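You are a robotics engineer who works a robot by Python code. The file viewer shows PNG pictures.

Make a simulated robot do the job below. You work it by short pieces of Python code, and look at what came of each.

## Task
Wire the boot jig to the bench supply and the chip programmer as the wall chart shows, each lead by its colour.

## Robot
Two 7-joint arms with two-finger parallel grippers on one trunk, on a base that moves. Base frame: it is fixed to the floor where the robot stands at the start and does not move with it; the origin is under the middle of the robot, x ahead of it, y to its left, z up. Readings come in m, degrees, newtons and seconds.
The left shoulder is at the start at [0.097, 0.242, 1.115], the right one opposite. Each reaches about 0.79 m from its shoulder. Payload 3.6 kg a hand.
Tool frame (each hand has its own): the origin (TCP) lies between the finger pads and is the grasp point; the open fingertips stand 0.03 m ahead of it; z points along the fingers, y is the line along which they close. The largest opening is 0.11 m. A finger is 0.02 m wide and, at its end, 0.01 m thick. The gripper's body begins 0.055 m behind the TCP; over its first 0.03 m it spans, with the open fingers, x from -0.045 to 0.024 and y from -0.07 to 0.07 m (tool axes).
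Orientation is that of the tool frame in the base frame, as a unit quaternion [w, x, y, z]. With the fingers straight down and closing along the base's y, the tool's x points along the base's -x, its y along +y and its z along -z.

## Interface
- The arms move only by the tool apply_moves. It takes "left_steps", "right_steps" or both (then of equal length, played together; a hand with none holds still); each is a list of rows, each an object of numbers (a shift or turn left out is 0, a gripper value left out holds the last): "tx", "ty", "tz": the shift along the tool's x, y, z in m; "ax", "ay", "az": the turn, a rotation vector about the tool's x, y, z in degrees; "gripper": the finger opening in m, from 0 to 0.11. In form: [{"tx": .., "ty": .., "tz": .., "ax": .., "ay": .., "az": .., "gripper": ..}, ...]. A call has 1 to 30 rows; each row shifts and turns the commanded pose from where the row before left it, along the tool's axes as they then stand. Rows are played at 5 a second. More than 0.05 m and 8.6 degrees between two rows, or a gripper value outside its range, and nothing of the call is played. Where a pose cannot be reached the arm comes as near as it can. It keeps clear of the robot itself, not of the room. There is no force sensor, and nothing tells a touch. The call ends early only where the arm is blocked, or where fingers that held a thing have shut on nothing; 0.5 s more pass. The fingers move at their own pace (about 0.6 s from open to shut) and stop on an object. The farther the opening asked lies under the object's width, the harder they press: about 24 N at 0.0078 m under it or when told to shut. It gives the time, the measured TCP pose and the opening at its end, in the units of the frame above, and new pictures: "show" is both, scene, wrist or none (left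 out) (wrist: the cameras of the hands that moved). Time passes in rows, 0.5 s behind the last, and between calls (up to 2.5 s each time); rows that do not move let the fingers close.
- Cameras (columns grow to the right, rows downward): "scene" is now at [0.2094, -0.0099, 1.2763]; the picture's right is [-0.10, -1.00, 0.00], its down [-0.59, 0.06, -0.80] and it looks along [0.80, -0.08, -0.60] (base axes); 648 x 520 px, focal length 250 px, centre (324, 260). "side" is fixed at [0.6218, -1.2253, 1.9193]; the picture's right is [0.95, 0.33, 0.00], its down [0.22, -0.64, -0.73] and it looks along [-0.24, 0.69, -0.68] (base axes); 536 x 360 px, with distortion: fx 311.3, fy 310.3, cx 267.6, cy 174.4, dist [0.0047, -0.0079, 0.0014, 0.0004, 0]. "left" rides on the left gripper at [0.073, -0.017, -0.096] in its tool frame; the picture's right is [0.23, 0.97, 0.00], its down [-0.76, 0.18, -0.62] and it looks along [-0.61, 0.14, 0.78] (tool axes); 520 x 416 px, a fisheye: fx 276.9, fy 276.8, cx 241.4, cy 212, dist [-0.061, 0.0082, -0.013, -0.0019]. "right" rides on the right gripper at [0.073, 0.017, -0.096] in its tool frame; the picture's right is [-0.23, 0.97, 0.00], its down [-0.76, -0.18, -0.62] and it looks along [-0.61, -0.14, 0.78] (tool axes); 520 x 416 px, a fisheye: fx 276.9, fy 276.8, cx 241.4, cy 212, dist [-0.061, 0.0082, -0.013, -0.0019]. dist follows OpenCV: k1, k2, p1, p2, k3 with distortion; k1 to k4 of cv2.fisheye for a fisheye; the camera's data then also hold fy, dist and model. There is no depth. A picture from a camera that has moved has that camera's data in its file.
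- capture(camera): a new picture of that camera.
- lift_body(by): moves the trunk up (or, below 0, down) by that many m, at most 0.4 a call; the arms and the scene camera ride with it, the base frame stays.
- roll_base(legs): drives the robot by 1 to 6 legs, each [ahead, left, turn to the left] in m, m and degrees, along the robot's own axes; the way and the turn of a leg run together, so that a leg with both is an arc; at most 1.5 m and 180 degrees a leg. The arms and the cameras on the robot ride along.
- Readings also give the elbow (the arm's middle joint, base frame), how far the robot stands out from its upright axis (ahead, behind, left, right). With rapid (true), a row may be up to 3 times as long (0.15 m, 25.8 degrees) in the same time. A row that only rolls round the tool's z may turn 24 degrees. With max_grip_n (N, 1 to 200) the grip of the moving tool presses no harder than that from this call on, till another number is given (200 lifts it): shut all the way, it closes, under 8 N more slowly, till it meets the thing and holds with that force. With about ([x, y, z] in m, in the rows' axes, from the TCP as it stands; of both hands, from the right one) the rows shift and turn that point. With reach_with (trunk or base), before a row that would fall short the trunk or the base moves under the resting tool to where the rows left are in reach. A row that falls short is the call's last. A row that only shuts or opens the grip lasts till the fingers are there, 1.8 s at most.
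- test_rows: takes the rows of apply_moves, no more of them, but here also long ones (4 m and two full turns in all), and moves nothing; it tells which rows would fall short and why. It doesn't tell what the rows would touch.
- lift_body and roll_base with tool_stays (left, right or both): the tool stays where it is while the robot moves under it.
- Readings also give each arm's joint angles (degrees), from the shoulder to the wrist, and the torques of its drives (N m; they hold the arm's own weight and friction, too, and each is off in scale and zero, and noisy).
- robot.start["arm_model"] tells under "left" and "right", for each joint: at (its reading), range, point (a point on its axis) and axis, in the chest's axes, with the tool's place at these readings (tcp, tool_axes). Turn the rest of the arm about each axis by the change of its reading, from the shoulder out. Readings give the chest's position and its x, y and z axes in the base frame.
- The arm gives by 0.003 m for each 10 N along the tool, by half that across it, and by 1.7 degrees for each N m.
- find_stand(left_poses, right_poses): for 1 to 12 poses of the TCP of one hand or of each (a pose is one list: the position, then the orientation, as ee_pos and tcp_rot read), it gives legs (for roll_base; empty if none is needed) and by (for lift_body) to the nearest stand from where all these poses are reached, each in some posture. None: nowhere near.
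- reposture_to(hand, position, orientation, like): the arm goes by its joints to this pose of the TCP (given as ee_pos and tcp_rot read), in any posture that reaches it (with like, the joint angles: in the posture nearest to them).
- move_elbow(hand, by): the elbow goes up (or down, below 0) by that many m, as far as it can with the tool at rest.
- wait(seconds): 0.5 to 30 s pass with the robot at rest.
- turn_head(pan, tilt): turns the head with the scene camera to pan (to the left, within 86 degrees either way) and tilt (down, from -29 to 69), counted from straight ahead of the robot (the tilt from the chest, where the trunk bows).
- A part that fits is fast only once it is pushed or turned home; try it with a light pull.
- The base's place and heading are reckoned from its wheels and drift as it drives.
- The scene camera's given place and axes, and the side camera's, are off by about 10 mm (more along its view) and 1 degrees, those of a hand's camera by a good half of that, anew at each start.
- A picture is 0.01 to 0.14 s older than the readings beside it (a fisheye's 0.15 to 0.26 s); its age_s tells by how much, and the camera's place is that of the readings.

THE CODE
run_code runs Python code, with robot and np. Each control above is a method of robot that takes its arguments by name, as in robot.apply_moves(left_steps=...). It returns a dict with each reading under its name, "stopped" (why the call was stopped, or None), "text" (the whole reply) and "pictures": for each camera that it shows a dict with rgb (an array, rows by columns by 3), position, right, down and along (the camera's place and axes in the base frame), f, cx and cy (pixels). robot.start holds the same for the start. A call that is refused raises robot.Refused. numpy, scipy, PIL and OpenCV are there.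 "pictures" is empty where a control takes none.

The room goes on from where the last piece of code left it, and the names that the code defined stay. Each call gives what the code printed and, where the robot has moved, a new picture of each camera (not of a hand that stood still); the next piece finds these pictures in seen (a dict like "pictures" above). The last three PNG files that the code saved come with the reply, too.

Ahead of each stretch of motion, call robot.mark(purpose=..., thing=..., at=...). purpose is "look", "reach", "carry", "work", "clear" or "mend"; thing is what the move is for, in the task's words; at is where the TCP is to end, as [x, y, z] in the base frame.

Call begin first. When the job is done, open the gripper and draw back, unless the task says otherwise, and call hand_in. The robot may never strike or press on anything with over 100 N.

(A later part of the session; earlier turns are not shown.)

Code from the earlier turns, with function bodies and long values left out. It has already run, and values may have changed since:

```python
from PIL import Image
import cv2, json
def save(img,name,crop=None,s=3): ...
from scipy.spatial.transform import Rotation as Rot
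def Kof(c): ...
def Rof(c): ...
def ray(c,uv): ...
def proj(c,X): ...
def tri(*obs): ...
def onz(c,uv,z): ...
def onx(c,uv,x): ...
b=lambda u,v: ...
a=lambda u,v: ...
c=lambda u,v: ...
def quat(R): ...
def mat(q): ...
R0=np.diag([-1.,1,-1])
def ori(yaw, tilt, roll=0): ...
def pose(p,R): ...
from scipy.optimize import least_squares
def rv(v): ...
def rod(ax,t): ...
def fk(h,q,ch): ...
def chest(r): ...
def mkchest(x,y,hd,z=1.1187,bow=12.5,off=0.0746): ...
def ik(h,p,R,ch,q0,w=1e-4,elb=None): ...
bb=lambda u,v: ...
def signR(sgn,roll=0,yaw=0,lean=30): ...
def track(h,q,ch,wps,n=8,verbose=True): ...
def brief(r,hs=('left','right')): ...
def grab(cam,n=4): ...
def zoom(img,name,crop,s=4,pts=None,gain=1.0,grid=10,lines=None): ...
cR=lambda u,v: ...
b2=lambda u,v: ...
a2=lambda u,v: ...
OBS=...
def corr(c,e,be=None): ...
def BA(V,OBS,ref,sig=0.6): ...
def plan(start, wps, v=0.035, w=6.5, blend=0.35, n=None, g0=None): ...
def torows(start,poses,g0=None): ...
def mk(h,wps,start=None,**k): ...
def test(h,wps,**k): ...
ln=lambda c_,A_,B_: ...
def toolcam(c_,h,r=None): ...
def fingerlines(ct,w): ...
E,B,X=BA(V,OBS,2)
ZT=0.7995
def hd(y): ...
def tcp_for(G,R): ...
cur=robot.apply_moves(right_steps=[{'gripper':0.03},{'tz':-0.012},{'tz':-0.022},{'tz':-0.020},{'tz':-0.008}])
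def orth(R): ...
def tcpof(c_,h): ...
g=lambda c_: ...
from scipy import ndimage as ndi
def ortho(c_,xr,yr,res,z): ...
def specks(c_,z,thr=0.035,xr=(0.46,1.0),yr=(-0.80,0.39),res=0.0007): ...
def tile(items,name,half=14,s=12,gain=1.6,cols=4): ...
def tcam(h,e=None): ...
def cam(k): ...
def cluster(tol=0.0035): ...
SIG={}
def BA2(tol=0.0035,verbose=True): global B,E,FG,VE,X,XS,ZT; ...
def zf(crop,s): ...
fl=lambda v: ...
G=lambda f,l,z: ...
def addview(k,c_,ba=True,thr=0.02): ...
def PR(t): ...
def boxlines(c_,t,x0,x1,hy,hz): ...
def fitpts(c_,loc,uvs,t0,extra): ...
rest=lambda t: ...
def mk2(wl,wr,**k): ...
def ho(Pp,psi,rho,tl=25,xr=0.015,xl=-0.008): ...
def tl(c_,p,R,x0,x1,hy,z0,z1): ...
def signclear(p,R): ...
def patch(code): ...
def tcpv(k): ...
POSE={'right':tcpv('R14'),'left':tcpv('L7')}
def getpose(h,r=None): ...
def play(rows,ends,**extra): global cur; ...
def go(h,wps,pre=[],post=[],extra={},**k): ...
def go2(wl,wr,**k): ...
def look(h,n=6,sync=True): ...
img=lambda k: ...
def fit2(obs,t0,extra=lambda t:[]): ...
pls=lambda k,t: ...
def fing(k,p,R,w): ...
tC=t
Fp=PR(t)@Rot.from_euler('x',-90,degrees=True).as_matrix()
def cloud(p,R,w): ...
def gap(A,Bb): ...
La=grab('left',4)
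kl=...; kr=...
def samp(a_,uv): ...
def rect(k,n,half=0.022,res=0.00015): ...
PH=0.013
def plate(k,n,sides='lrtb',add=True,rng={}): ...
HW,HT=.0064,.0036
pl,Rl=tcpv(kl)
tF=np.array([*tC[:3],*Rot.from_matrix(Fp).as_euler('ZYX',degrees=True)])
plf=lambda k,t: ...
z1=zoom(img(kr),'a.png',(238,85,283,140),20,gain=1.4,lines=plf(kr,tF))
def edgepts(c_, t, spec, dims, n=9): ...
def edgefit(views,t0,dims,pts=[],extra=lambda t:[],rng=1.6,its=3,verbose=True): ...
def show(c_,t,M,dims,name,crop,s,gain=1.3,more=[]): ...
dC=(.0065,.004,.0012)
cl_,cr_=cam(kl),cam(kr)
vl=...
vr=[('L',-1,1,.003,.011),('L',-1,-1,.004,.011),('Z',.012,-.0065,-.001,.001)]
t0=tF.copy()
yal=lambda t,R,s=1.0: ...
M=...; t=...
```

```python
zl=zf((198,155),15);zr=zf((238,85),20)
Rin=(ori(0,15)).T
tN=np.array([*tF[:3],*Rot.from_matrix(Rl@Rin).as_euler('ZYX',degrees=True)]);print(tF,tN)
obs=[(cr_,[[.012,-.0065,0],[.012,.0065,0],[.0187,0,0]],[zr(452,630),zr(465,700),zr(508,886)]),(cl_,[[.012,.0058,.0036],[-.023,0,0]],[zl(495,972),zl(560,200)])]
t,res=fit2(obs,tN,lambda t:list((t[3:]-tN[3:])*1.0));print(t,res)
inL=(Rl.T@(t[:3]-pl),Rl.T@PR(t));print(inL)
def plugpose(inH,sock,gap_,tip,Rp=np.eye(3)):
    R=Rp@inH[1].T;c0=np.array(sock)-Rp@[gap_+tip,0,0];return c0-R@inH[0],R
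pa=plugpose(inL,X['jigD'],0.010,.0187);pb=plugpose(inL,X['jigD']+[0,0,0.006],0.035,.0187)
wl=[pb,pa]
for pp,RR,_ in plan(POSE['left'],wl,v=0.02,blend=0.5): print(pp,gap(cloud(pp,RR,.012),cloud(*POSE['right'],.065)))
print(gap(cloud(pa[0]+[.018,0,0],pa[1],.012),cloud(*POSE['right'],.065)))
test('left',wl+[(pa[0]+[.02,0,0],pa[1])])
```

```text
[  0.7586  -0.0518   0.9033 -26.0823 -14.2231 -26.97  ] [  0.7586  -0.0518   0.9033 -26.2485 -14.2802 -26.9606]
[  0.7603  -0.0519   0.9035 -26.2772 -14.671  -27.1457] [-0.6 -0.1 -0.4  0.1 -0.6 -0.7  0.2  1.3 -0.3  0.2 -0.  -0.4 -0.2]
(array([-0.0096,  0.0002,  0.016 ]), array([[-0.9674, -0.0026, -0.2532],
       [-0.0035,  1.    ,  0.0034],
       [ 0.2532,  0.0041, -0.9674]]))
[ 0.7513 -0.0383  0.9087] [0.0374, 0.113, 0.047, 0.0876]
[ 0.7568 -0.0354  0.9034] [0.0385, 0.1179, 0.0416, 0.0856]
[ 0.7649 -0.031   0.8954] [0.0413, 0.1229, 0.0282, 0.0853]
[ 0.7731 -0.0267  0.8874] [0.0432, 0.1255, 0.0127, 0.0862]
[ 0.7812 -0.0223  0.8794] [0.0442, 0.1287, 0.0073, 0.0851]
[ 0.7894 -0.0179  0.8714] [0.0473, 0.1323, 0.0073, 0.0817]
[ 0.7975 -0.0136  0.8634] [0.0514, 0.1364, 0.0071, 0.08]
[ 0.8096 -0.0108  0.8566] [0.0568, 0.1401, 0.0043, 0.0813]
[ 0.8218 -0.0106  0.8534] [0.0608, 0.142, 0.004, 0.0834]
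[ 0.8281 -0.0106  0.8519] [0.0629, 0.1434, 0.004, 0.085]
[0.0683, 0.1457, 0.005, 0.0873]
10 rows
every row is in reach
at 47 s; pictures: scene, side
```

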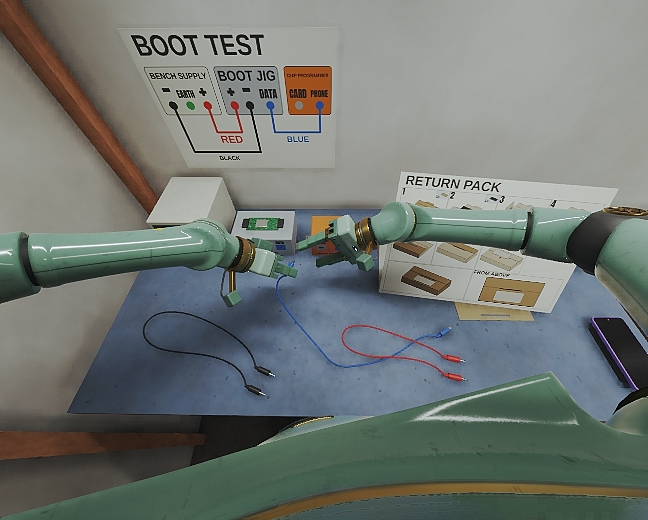

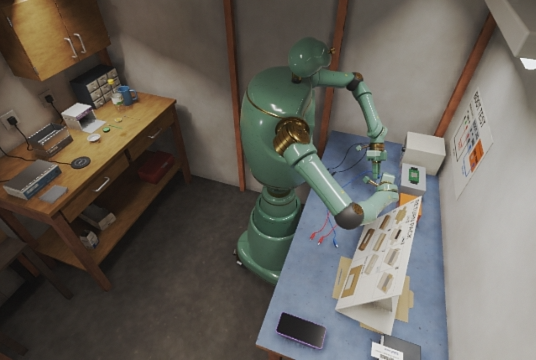

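```python
pr,Rr=POSE['right'];pe=pr+[-0.003,-0.024,-0.008]
print(gap(cloud(*pa,.012),cloud(pe,Rr,.065)))
rl=mk('left',wl,v=0.02,blend=0.5);rr=mk('right',[(pe,Rr)],n=3);rr+= [{}]*(len(rl)-len(rr))
robot.mark(purpose='carry',thing='blue lead, small plug to the boot jig DATA socket',at=fl(pa[0]))
play(dict(left_steps=rl,right_steps=[x or {'tx':0} for x in rr]),{'left':pa,'right':(pe,Rr)})
kr=look('right');kl=look('left')
def tw(k,inH):
    p,R=tcpv(k);return np.array([*(p+R@inH[0]),*Rot.from_matrix(R@inH[1]).as_euler('ZYX',degrees=True)])
t=tw(kl,inL);print(t)
u,v=proj(cam(kr),X['jigD'])
z1=zoom(img(kr),'a.png',(u-45,v-60,u+45,v+25),13,gain=1.5)
z2=zoom(img(kl),'b.png',(150,130,400,290),5)
```

```text
[0.0781, 0.1604, 0.0279, 0.1028]
t 49.1 stopped None base [0.3054, -0.1534, 13.0] chest [0.3398, -0.1443, 1.2581] out [0.57, 0.315, 0.317, 0.524]
  left [0.8272, -0.0094, 0.8534] [0.127, -0.003, 0.992, 0.004] w 0.012 q [85.4, 4.4, -120.0, 67.0, 93.1, -58.6, 76.7] tq [15.88, -0.01, 4.7, -0.52, -0.26, 0.2, 0.13] elb [0.6057, 0.1607, 1.1906]
  right [0.7793, -0.1455, 0.9259] [-0.002, 0.002, 0.867, 0.499] w 0.0654 q [58.8, 48.2, -84.2, 97.1, -67.7, 30.3, -165.3] tq [14.64, 2.25, 4.55, 2.36, 0.57, -0.11, -0.08] elb [0.6402, -0.5412, 1.1231]
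   left 10 rows; err mm [-0.9  1.2  1.5] deg [0.22 0.07 0.2 ]
   right 10 rows; err mm [-0.7 -0.8  1.5] deg [ 0.01 -0.01 -0.11]
R22 20 VE [-1.03  0.36 -0.39] [-0.008 -0.021 -0.014] ZT 0.7993
  seen-cmd mm [ 0.49 -1.13  0.33] deg [ 0.07  0.02 -0.01]
L23 16 VE [-0.55 -1.09 -0.07] [ 0.005  0.01  -0.014] ZT 0.7994
  seen-cmd mm [-0.47  0.31  0.14] deg [0.08 0.13 0.1 ]
[ 0.8409 -0.01    0.839   0.0986  0.1334  0.082 ]
at 49 s; pictures: scene, right, left, side, a.png, b.png
```

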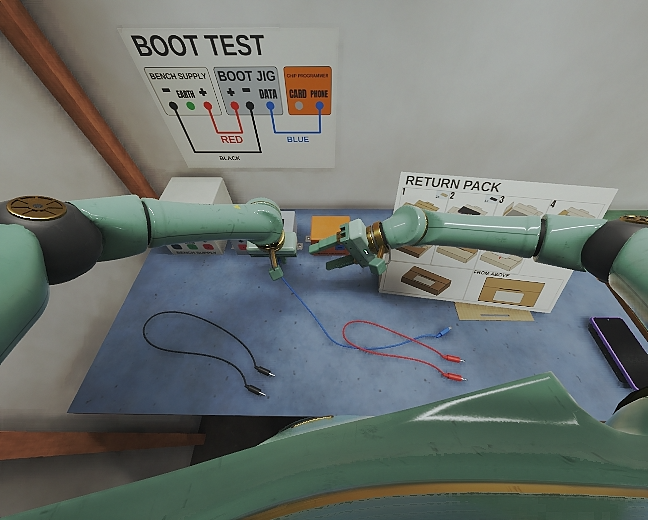

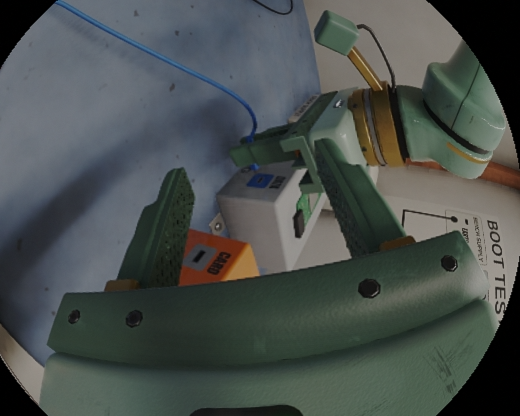

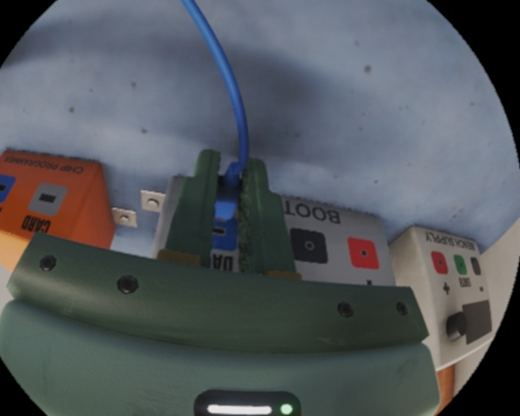

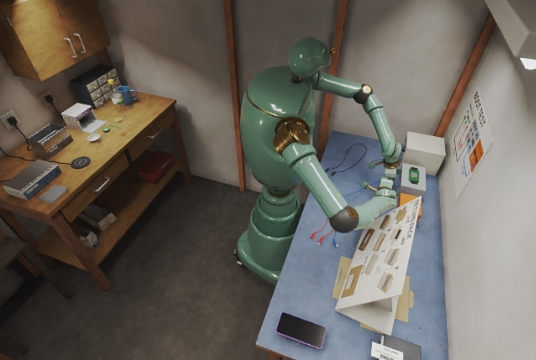

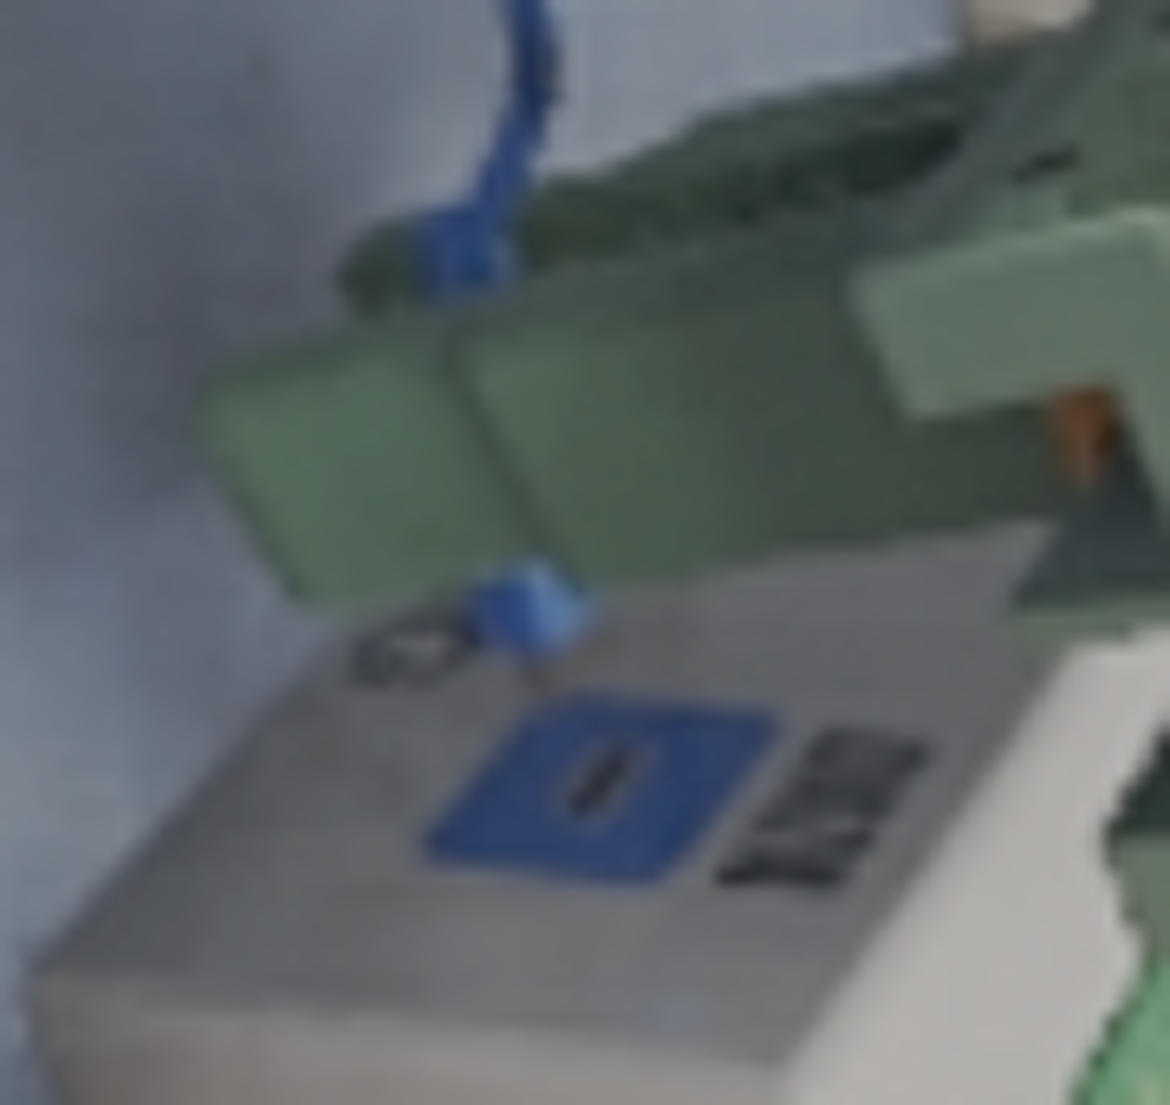

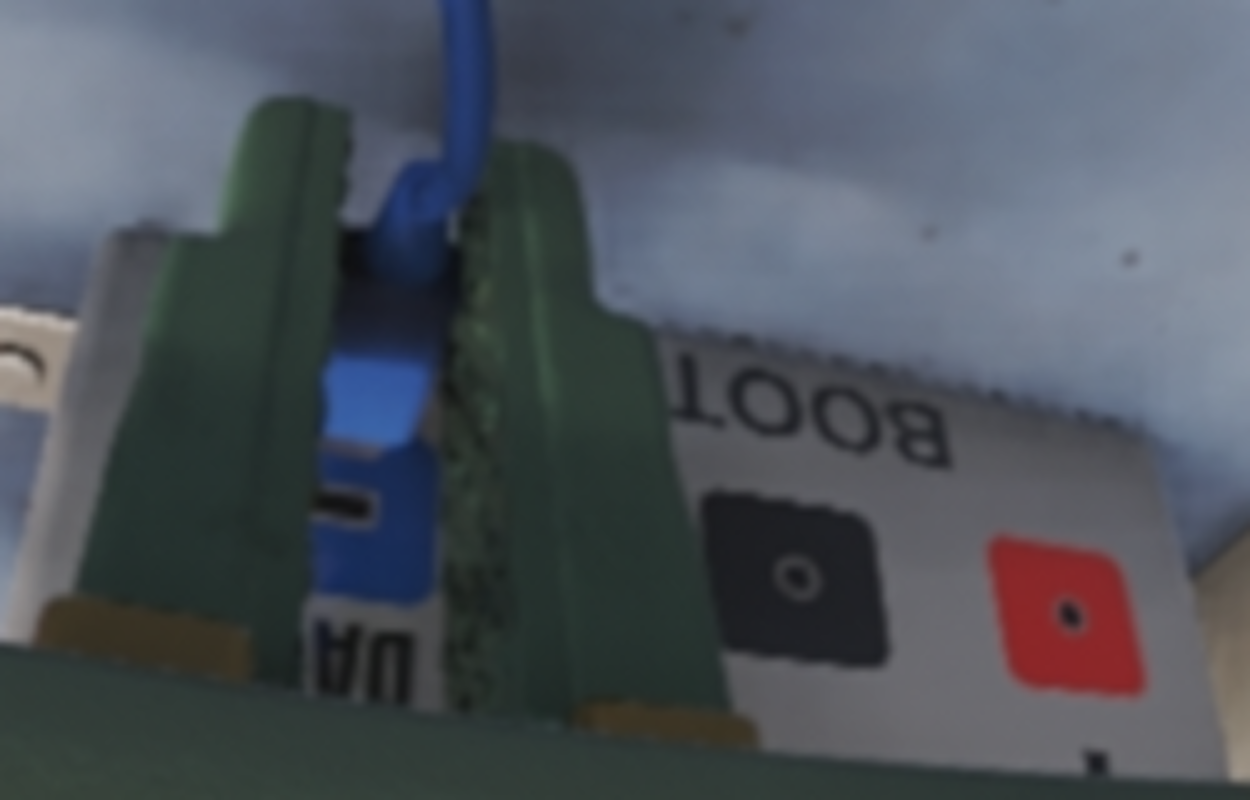

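```python
def plate(k,n,sides='lrtb',add=True,rng={},quiet=False):
    c_=cam(k);res={};s=np.linspace(-.0032,.0032,65);H=dict(l=.0131,r=.0131,t=.012,b=.012)
    for nm,(nv,tv) in dict(l=([0,1,0],[0,0,1]),r=([0,-1,0],[0,0,1]),t=([0,0,1],[0,1,0]),b=([0,0,-1],[0,1,0])).items():
        if nm not in sides: continue
        ts=np.linspace(*rng.get(nm,(-.007,.007)),15);P_=X[n]+(H[nm]+s)[None,:,None]*np.array(nv)+ts[:,None,None]*np.array(tv)
        pr_=samp(c_['rgb'],proj(c_,P_.reshape(-1,3))).reshape(15,len(s),3).mean(0)
        ci,co=pr_[:9].mean(0),pr_[-9:].mean(0);a_=(pr_-co)@(ci-co)/((ci-co)@(ci-co));res[nm]=s[9]+np.trapezoid(a_[9:-9],s[9:-9])
    two=lambda a_,b_:(res[a_]-res[b_])/2 if a_ in res and b_ in res else (res[a_] if a_ in res else -res[b_])
    d=np.array([0,two('l','r'),two('t','b')])
    if not quiet: print(k,n,{a_:round(float(v)*1000,2) for a_,v in res.items()},np.round(d*1000,2))
    if add: OBS[n][k]=proj(c_,X[n]+d);SIG[(n,k)]=0.15 if len(res)==4 else 0.35
for k,ns in (('L19',['jigD']),('L21',['jigD']),('R20',['jigD']),(kl,['card','jigM','jigP','supP','green']),(kr,['jigD','card'])):
    for n in ns: plate(k,n)
plate(kl,'phone','ltb',rng=dict(t=(0.004,.008),b=(0,.008)));plate(kl,'jigD','lt',rng=dict(t=(0.0,.008)))
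BA2(0.0025,False)
for n in('supM','green','supP','jigP','jigM','jigD','card','phone'): print(n,X[n])
POSE['left']=tcpv(kl);POSE['right']=tcpv(kr)
t=tw(kl,inL);print(ZT,t,'tip-sock',(t[:3]+PR(t)@[.0187,0,0]-X['jigD'])*1000)
plf=lambda k,t:boxlines(cam(k),t,-.012,.012,.0062,.0038)+boxlines(cam(k),t,.012,.0187,.0042,.00125)+boxlines(cam(k),t,X['jigD'][0]-t[0],X['jigD'][0]-t[0],.0042,.00125)
z1=zoom(img(kr),'a.png',(u-25,v-50,u+25,v+15),18,gain=1.5,lines=plf(kr,t),pts=[proj(cam(kr),t[:3]+PR(t)@[-.023,0,0])])
z2=zoom(img(kl),'b.png',(198,155,258,255),12,gain=1.4,lines=plf(kl,t),pts=[proj(cam(kl),t[:3]+PR(t)@[-.023,0,0])])
im=np.hstack([rect(kl,'card'),rect(kl,'phone'),rect(kr,'card')]);save((255*(im/255.)**.55).astype(np.uint8),'c.png',None,1.5)
```

```text
L19 jigD {'l': 0.07, 'r': 0.07, 't': -0.6, 'b': 0.11} [ 0.   -0.   -0.36]
L21 jigD {'l': 0.07, 'r': 0.08, 't': -0.63, 'b': 0.14} [ 0.   -0.01 -0.39]
R20 jigD {'l': -0.03, 'r': -0.02, 't': -0.45, 'b': 0.18} [ 0.   -0.   -0.32]
L23 card {'l': -0.24, 'r': 0.44, 't': -0.04, 'b': 0.15} [ 0.   -0.34 -0.1 ]
L23 jigM {'l': 0.06, 'r': -1.14, 't': 0.2, 'b': -0.13} [0.   0.6  0.17]
L23 jigP {'l': 0.05, 'r': -0.3, 't': 0.25, 'b': -0.15} [0.   0.17 0.2 ]
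L23 supP {'l': -0.53, 'r': -0.24, 't': 0.15, 'b': -0.38} [ 0.   -0.14  0.27]
L23 green {'l': -0.38, 'r': -0.24, 't': -0.31, 'b': -0.44} [ 0.   -0.07  0.07]
R22 jigD {'l': 0.04, 'r': -0.26, 't': -0.51, 'b': 0.1} [ 0.    0.15 -0.3 ]
R22 card {'l': 0.4, 'r': -0.57, 't': -0.38, 'b': 0.35} [ 0.    0.49 -0.36]
L23 phone {'l': -1.19, 't': 0.43, 'b': -0.05} [ 0.   -1.19  0.24]
L23 jigD {'l': -0.02, 't': 0.09} [ 0.   -0.02  0.09]
supM [0.8716 0.2845 0.84  ]
green [0.8716 0.2396 0.839 ]
supP [0.8711 0.1945 0.8394]
jigP [0.8709 0.0952 0.839 ]
jigM [0.8703 0.0502 0.8392]
jigD [ 0.87   -0.0101  0.8389]
card [ 0.8691 -0.1245  0.8392]
phone [ 0.8695 -0.1762  0.8389]
0.799337168544558 [ 0.841  -0.0101  0.8388  0.1078  0.1585  0.0934] tip-sock [-10.355    0.1042  -0.105 ]
at 49 s; pictures: a.png, b.png, c.png
```

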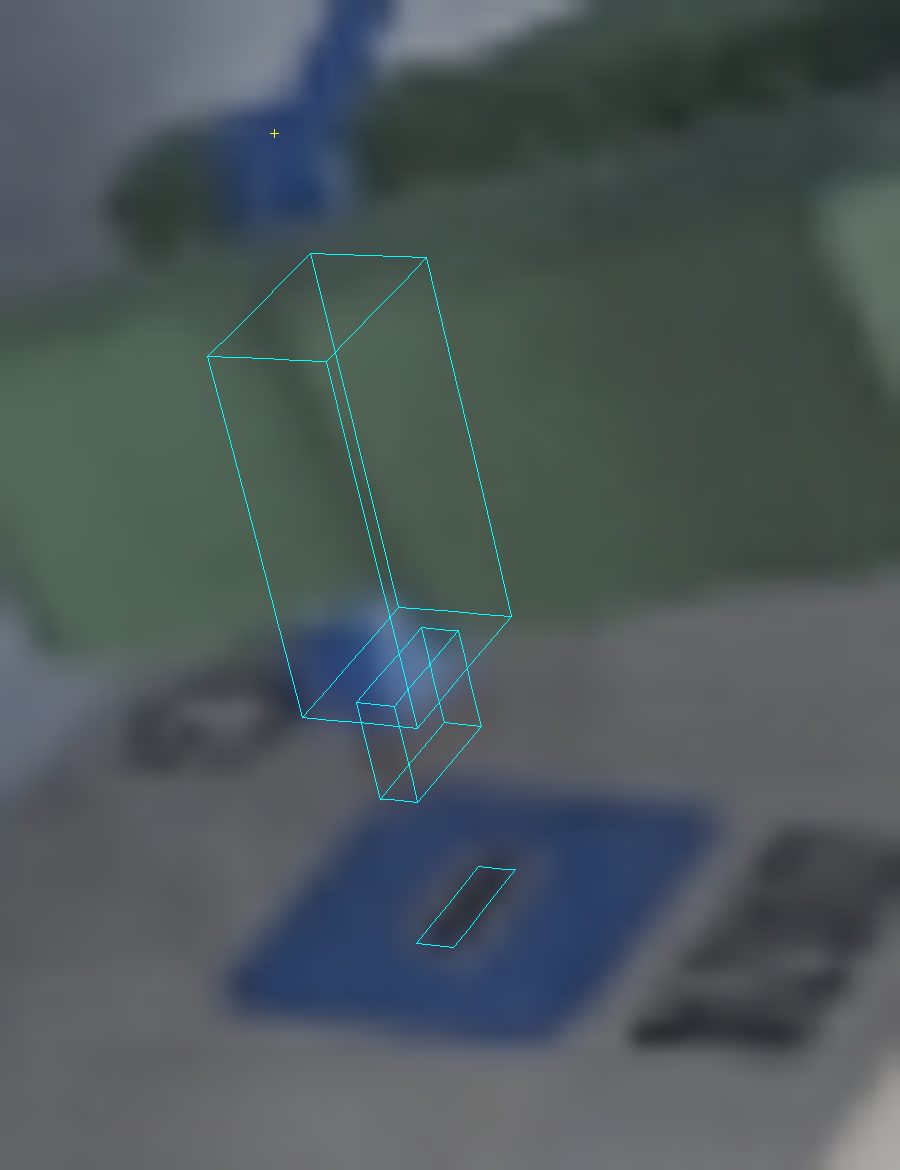

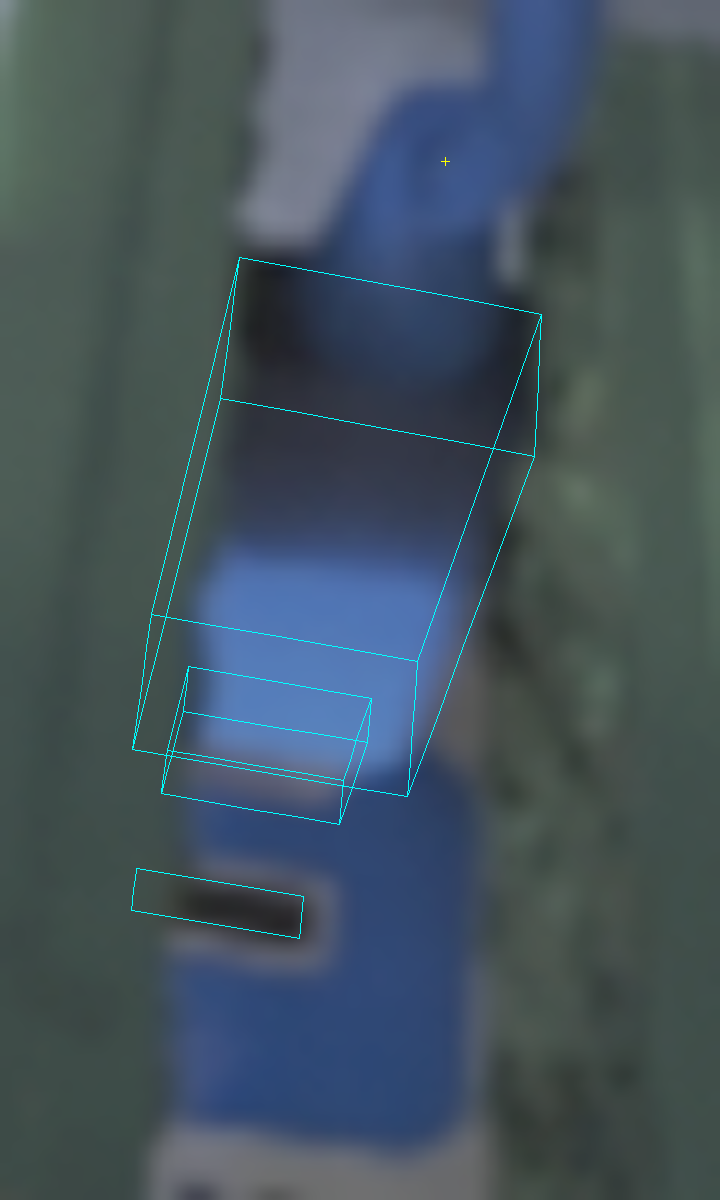

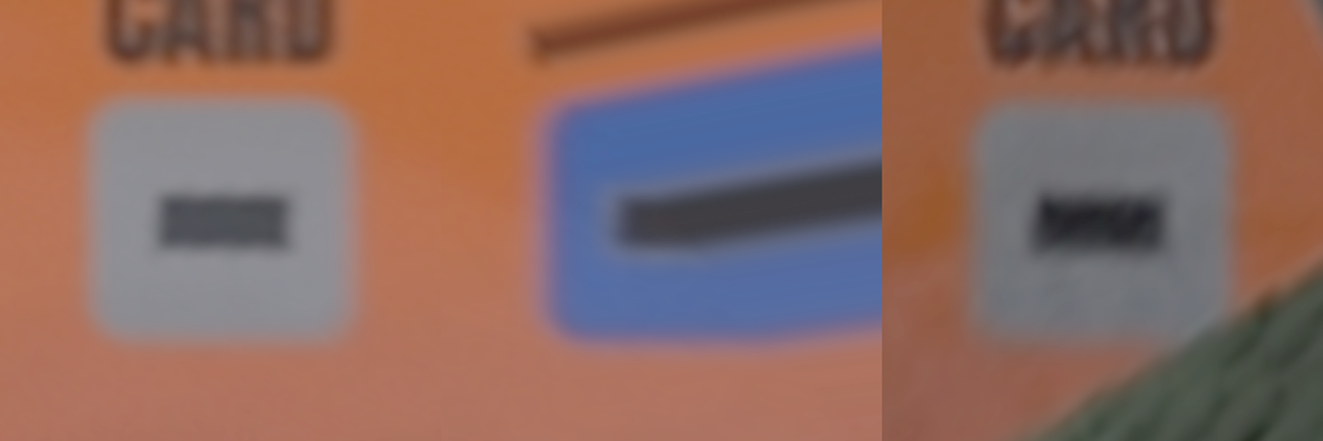

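```python
pl,Rl=POSE['left'];inL=(inL[0]+Rl.T@[0,-0.0003,-0.0005],inL[1])
pa=plugpose(inL,X['jigD'],0.0012,.0187)
robot.mark(purpose='work',thing='blue lead, small plug into the boot jig DATA socket',at=fl(pa[0]+[0.008,0,0]))
go('left',[(pa[0],Rl)],n=4)
kr=look('right');kl=look('left')
for n in('card','jigP'): plate(kl,n)
plate(kl,'jigM','ltb');plate(kr,'jigD','rtb',rng=dict(t=(-.008,0),b=(-.008,0)));plate(kr,'card');plate(kl,'jigD','lt',rng=dict(t=(0.0,.008),l=(0,.008)),add=False)
BA2(0.0025,False);POSE['left']=tcpv(kl);POSE['right']=tcpv(kr)
t=tw(kl,inL);print(ZT,t,'tip-sock',(t[:3]+PR(t)@[.0187,0,0]-X['jigD'])*1000)
def pair(k,name,crop,s,lines,gain=1.5):
    zoom(img(k),name,crop,s,gain=gain,lines=lines);A=np.array(Image.open(name));f=zoom(img(k),name,crop,s,gain=gain);Bq=np.array(Image.open(name));Image.fromarray(np.hstack([Bq,A])).save(name);return f
z1=pair(kr,'a.png',(u-22,v-40,u+22,v+15),16,plf(kr,t))
z2=pair(kl,'b.png',(198,155,258,255),11,plf(kl,t))
```

```text
t 50.3 stopped None base [0.3054, -0.1534, 13.0] chest [0.3397, -0.1441, 1.2581] out [0.578, 0.315, 0.313, 0.524]
  left [0.8358, -0.0095, 0.853] [0.127, -0.003, 0.992, 0.003] w 0.0119 q [84.7, 3.6, -119.1, 63.9, 94.4, -58.9, 74.1] tq [16.42, -0.57, 4.56, -0.5, -0.24, 0.16, 0.13] elb [0.6046, 0.1582, 1.19]
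   left 4 rows; err mm [-1.   0.6  0.6] deg [ 0.01 -0.09  0.08]
R24 20 VE [-0.85  0.35 -0.31] [-0.002 -0.014 -0.013] ZT 0.7995
  seen-cmd mm [0.04 0.09 0.12] deg [0.02 0.   0.  ]
L25 27 VE [-0.84 -0.16 -0.92] [ 0.008 -0.032 -0.021] ZT 0.7994
  seen-cmd mm [-0.77  0.14  0.41] deg [0.   0.05 0.03]
L25 card {'l': 0.16, 'r': -0.05, 't': -0.21, 'b': 0.16} [ 0.    0.11 -0.19]
L25 jigP {'l': -0.19, 'r': -0.04, 't': 0.05, 'b': 0.04} [ 0.   -0.08  0.01]
L25 jigM {'l': -0.35, 't': -0.07, 'b': 0.07} [ 0.   -0.35 -0.07]
R24 jigD {'r': -0.01, 't': 0.15, 'b': -0.22} [0.   0.01 0.18]
R24 card {'l': -0.05, 'r': -0.1, 't': -0.25, 'b': -0.09} [ 0.    0.03 -0.08]
L25 jigD {'l': -0.92, 't': 0.08} [ 0.   -0.92  0.08]
0.7994277012859976 [ 0.8492 -0.0099  0.8393  0.1485  0.1938  0.0847] tip-sock [-2.095   0.0681  0.2828]
at 50 s; pictures: scene, left, side, a.png, b.png
```

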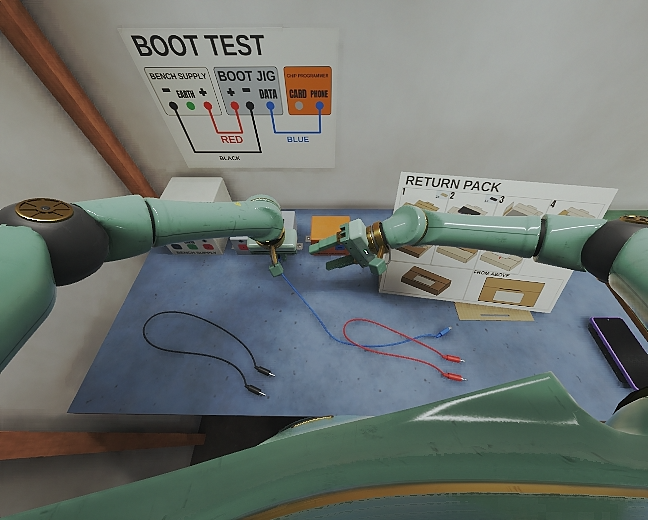

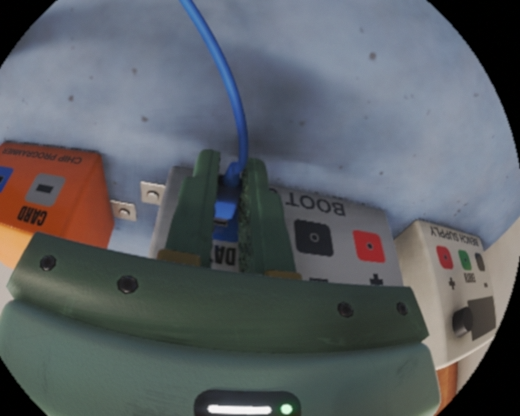

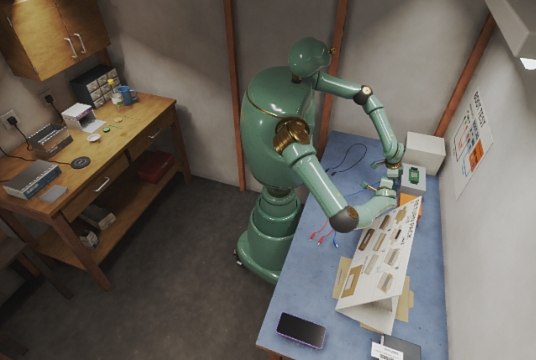

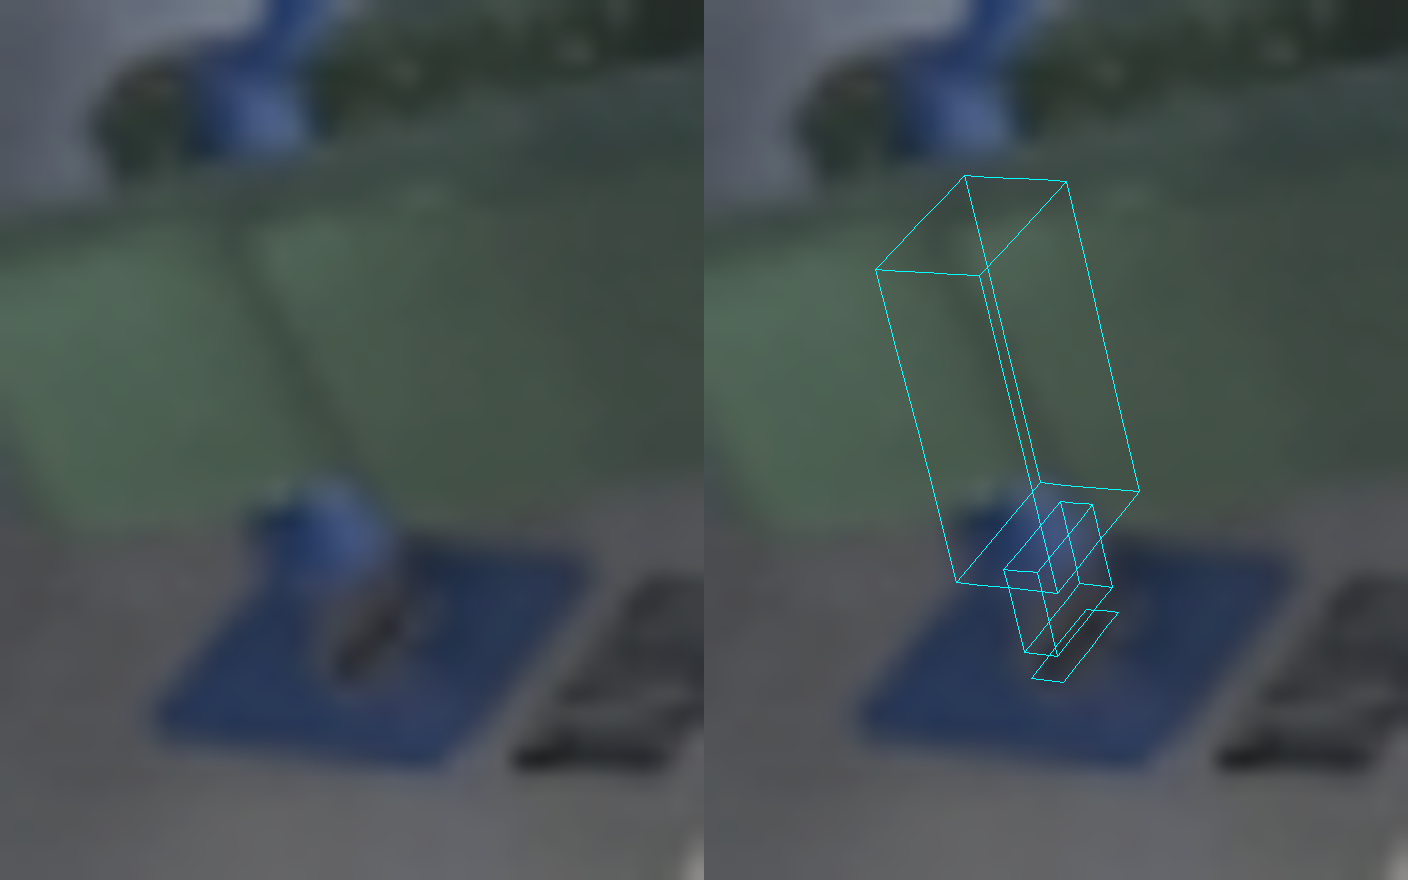

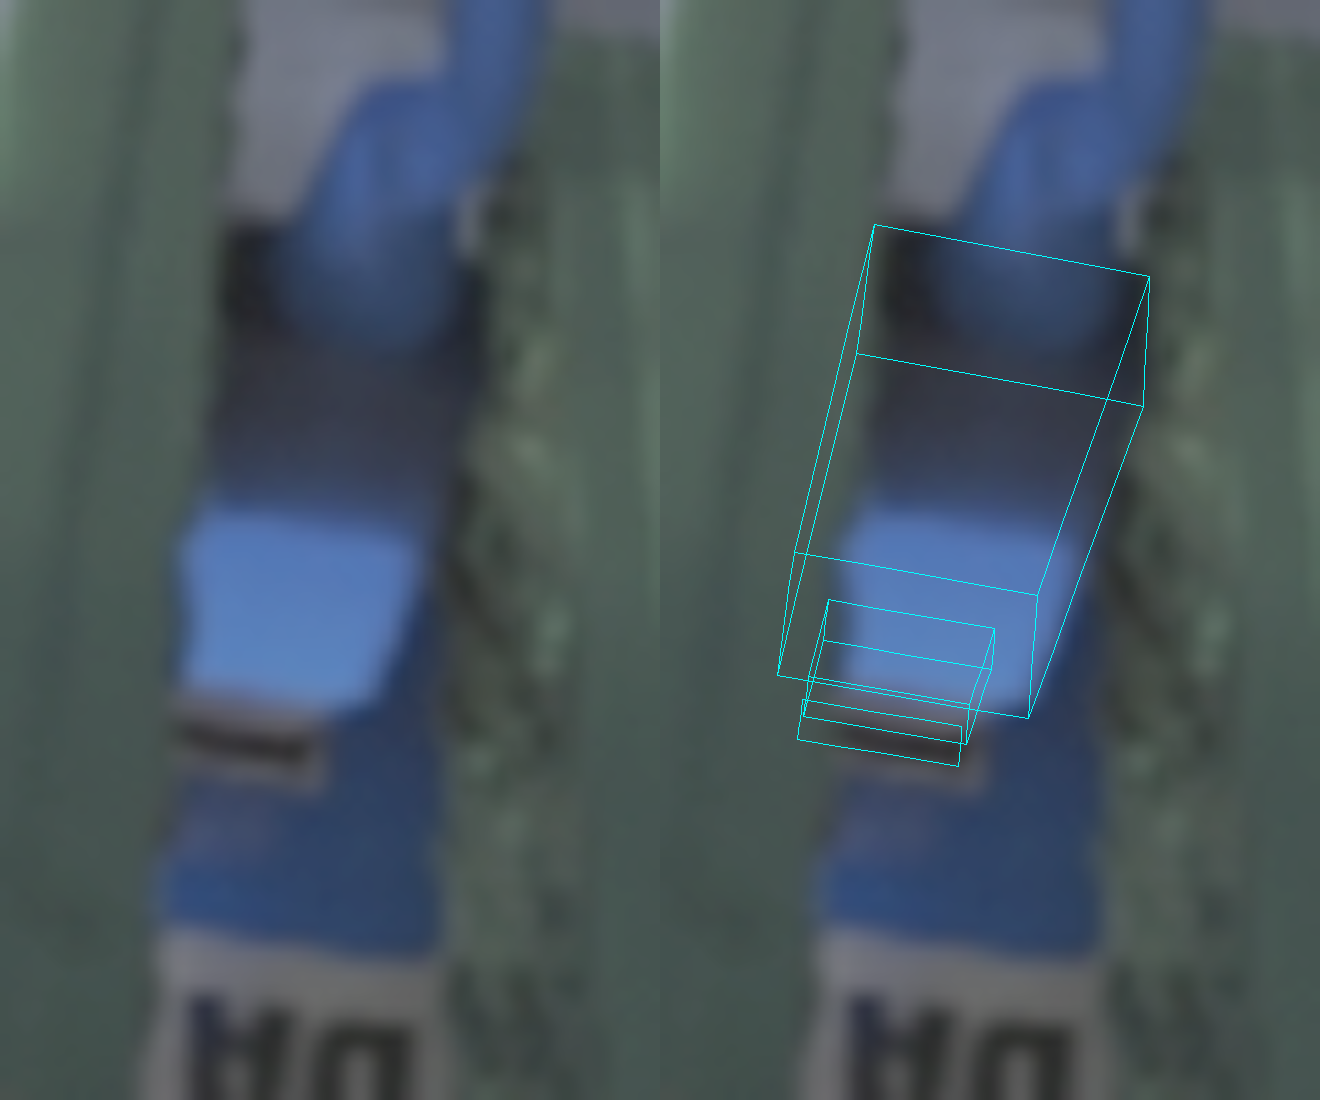

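```python
def force(h,r0,r1=None):
    r1=r1 or cur;p,R,pts,ax=fk(h,r1[h+'_joint angles'],chest(r1));p=p+R@[0,0,.018]
    J=np.cross(ax,p-pts);dt=np.array(r1[h+'_joint torques'])-r0[h+'_joint torques'];w=1/np.array([.6,.4,.3,.3,.08,.08,.05])
    return np.round(np.linalg.lstsq(J*w[:,None],dt*w,rcond=None)[0],1)
def step(h,d,n=None,**k):
    p,R=POSE[h];go(h,[(p+np.array(d),R)],n=n or max(1,int(np.ceil(np.linalg.norm(d)/0.002))),**k)
def flow(k0,k1,box):
    A,Bq=[g(img(k))[box[1]:box[3],box[0]:box[2]] for k in(k0,k1)];W=np.eye(2,3,dtype=np.float32)
    try: cv2.findTransformECC(A,Bq,W,cv2.MOTION_TRANSLATION,(3,50,1e-5),None,1)
    except Exception as e: return None
    return np.round(W[:,2],2)
rfree=cur;k0=kl
step('left',[0.0085,0.0001,-0.0001],n=6);print('F',force('left',rfree))
def chk():
    global kl,kr,t
    kr=look('right');kl=look('left')
    for n in('card','jigP','jigM'): plate(kl,n,quiet=True)
    BA2(0.0025,False);POSE['left']=tcpv(kl)
    t=tw(kl,inL);print(t,'tip-sock',(t[:3]+PR(t)@[.0187,0,0]-X['jigD'])*1000,'slip px',flow(k0,kl,(222,158,240,182)))
    pair(kr,'a.png',(u-22,v-40,u+22,v+15),16,plf(kr,t));pair(kl,'b.png',(198,155,258,255),11,plf(kl,t))
chk()
```

```text
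t 51.7 stopped None base [0.3053, -0.1533, 13.0] chest [0.3388, -0.144, 1.2576] out [0.583, 0.315, 0.309, 0.523]
  left [0.8404, -0.009, 0.8542] [0.123, -0.002, 0.992, 0.004] w 0.0119 q [84.0, 2.7, -118.3, 61.0, 96.0, -59.7, 71.6] tq [19.61, -0.85, 6.47, -3.74, -1.33, 0.88, 0.03] elb [0.6072, 0.1515, 1.1823]
   left 6 rows; err mm [-4.1  0.8  1.4] deg [ 0.15  0.33 -0.06]
F [10.  -1.2 -0.3]
R26 26 VE [-0.4   0.75  1.33] [ 0.005 -0.005 -0.033] ZT 0.7995
  seen-cmd mm [-1.2  -0.01  0.58] deg [ 0.02 -0.11 -0.01]
L27 26 VE [-0.45  0.1   0.46] [-0.003 -0.051  0.043] ZT 0.7995
  seen-cmd mm [-3.05  0.02 -0.27] deg [ 0.09  0.3  -0.08]
[ 0.8546 -0.0099  0.8389  0.0552  0.4887  0.1718] tip-sock [ 3.4415  0.128  -0.2879] slip px [-0.26 -0.11]
at 52 s; pictures: scene, left, side, a.png, b.png
```

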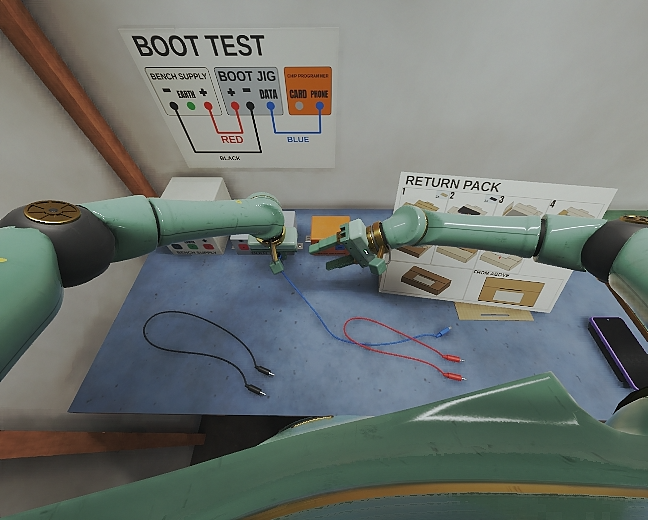

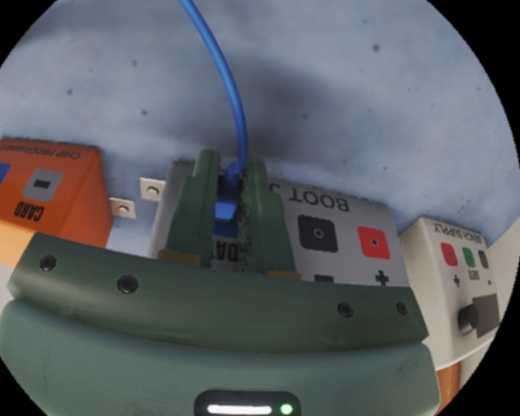

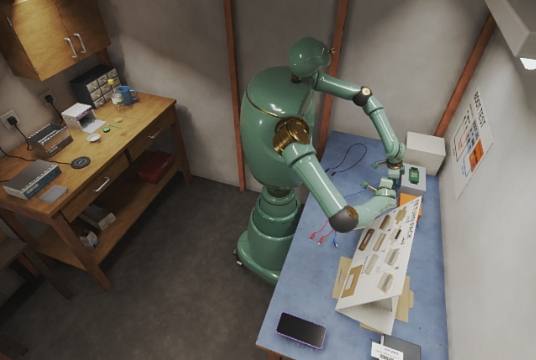

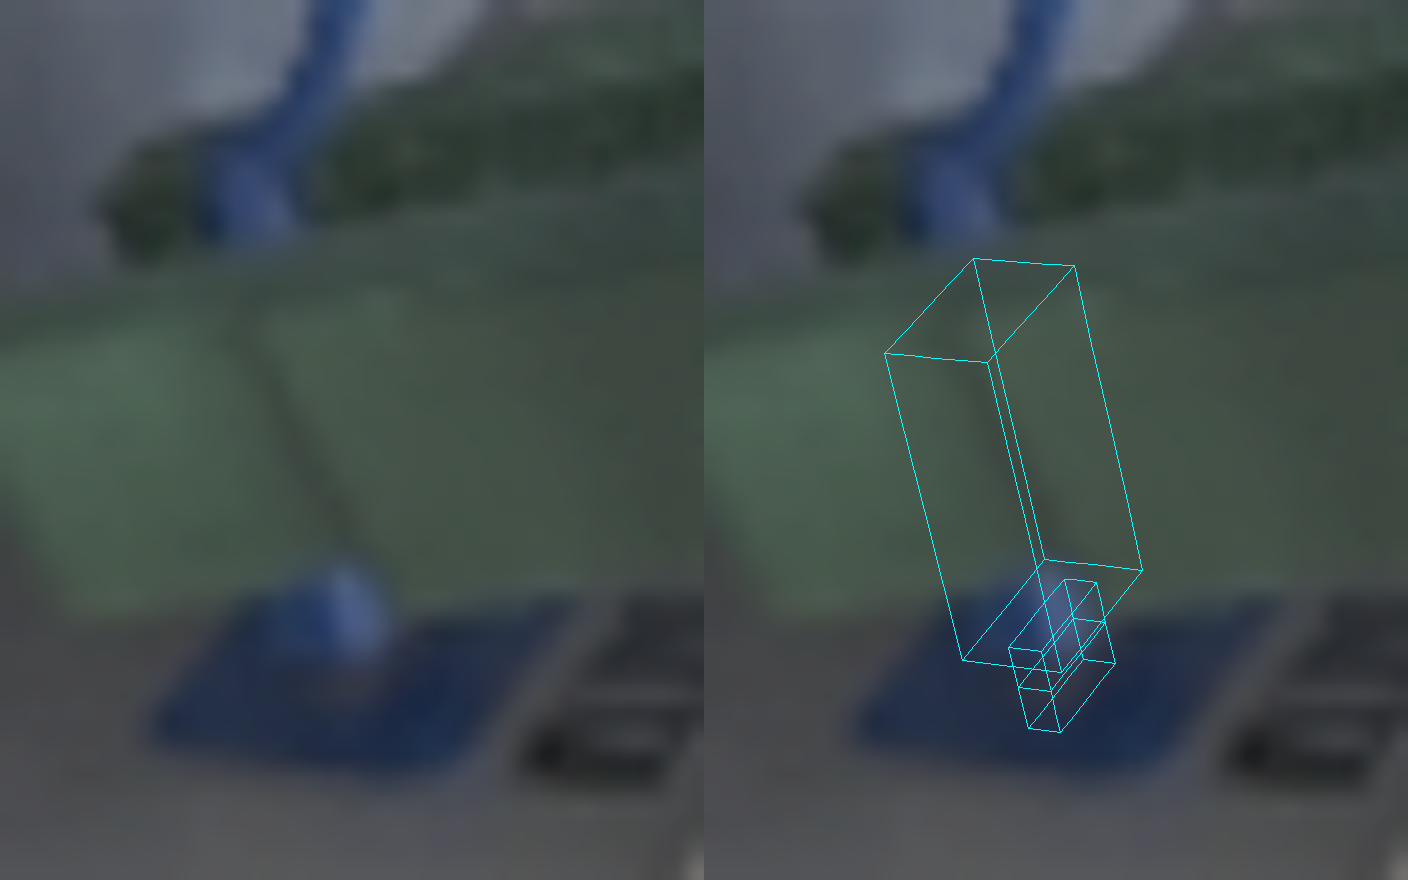

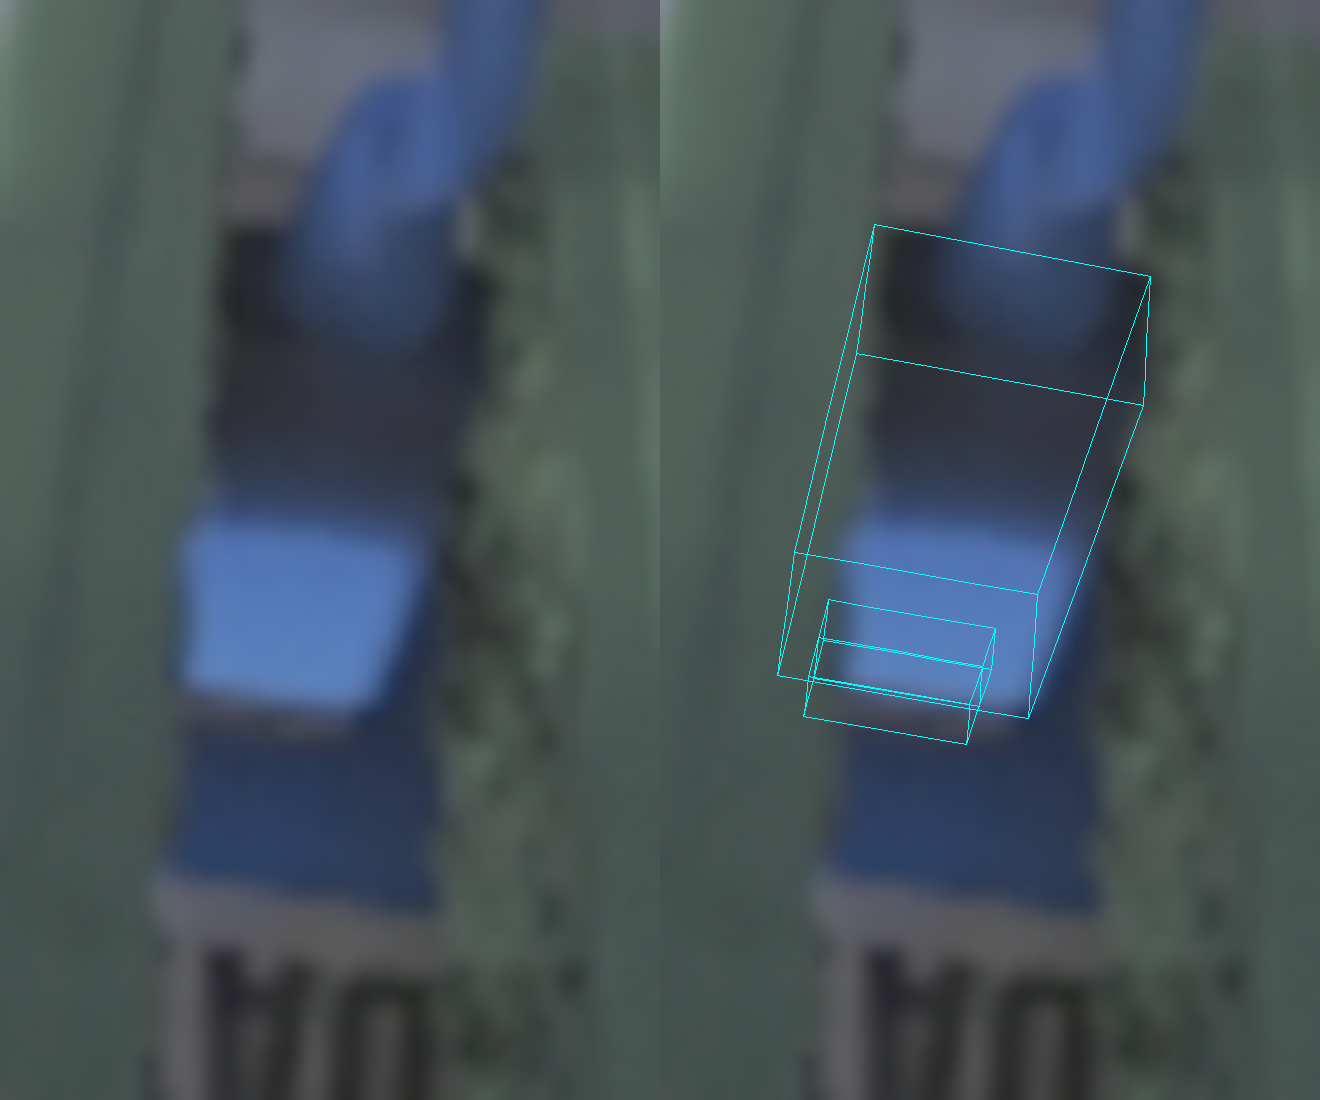

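```python
step('left',[0.0045,0,0.0001],n=4);print('F',force('left',rfree))
chk()
```

```text
t 52.6 stopped None base [0.3053, -0.1533, 13.0] chest [0.3383, -0.144, 1.2576] out [0.586, 0.315, 0.308, 0.523]
  left [0.8438, -0.0096, 0.8546] [0.123, -0.001, 0.992, 0.004] w 0.0119 q [83.6, 2.2, -117.8, 59.4, 96.8, -59.9, 70.2] tq [21.09, -0.57, 6.86, -4.67, -1.78, 1.11, 0.09] elb [0.6016, 0.1477, 1.1794]
   left 4 rows; err mm [-2.1  0.3  2. ] deg [ 0.07  0.04 -0.08]
F [13.5 -1.1 -0.2]
R28 22 VE [-0.36  0.85  1.36] [-0.    -0.006 -0.033] ZT 0.7996
  seen-cmd mm [-0.37 -0.03  0.26] deg [-0.   -0.03 -0.  ]
L29 24 VE [-0.29 -0.14 -0.24] [-0.005  0.037 -0.076] ZT 0.7995
  seen-cmd mm [-0.97  0.03 -0.13] deg [-0.02  0.2   0.02]
[ 0.8581 -0.0098  0.8389  0.073   0.6781  0.1472] tip-sock [ 6.9479  0.1682 -0.4366] slip px [-0.02 -0.26]
at 53 s; pictures: scene, left, side, a.png, b.png
```

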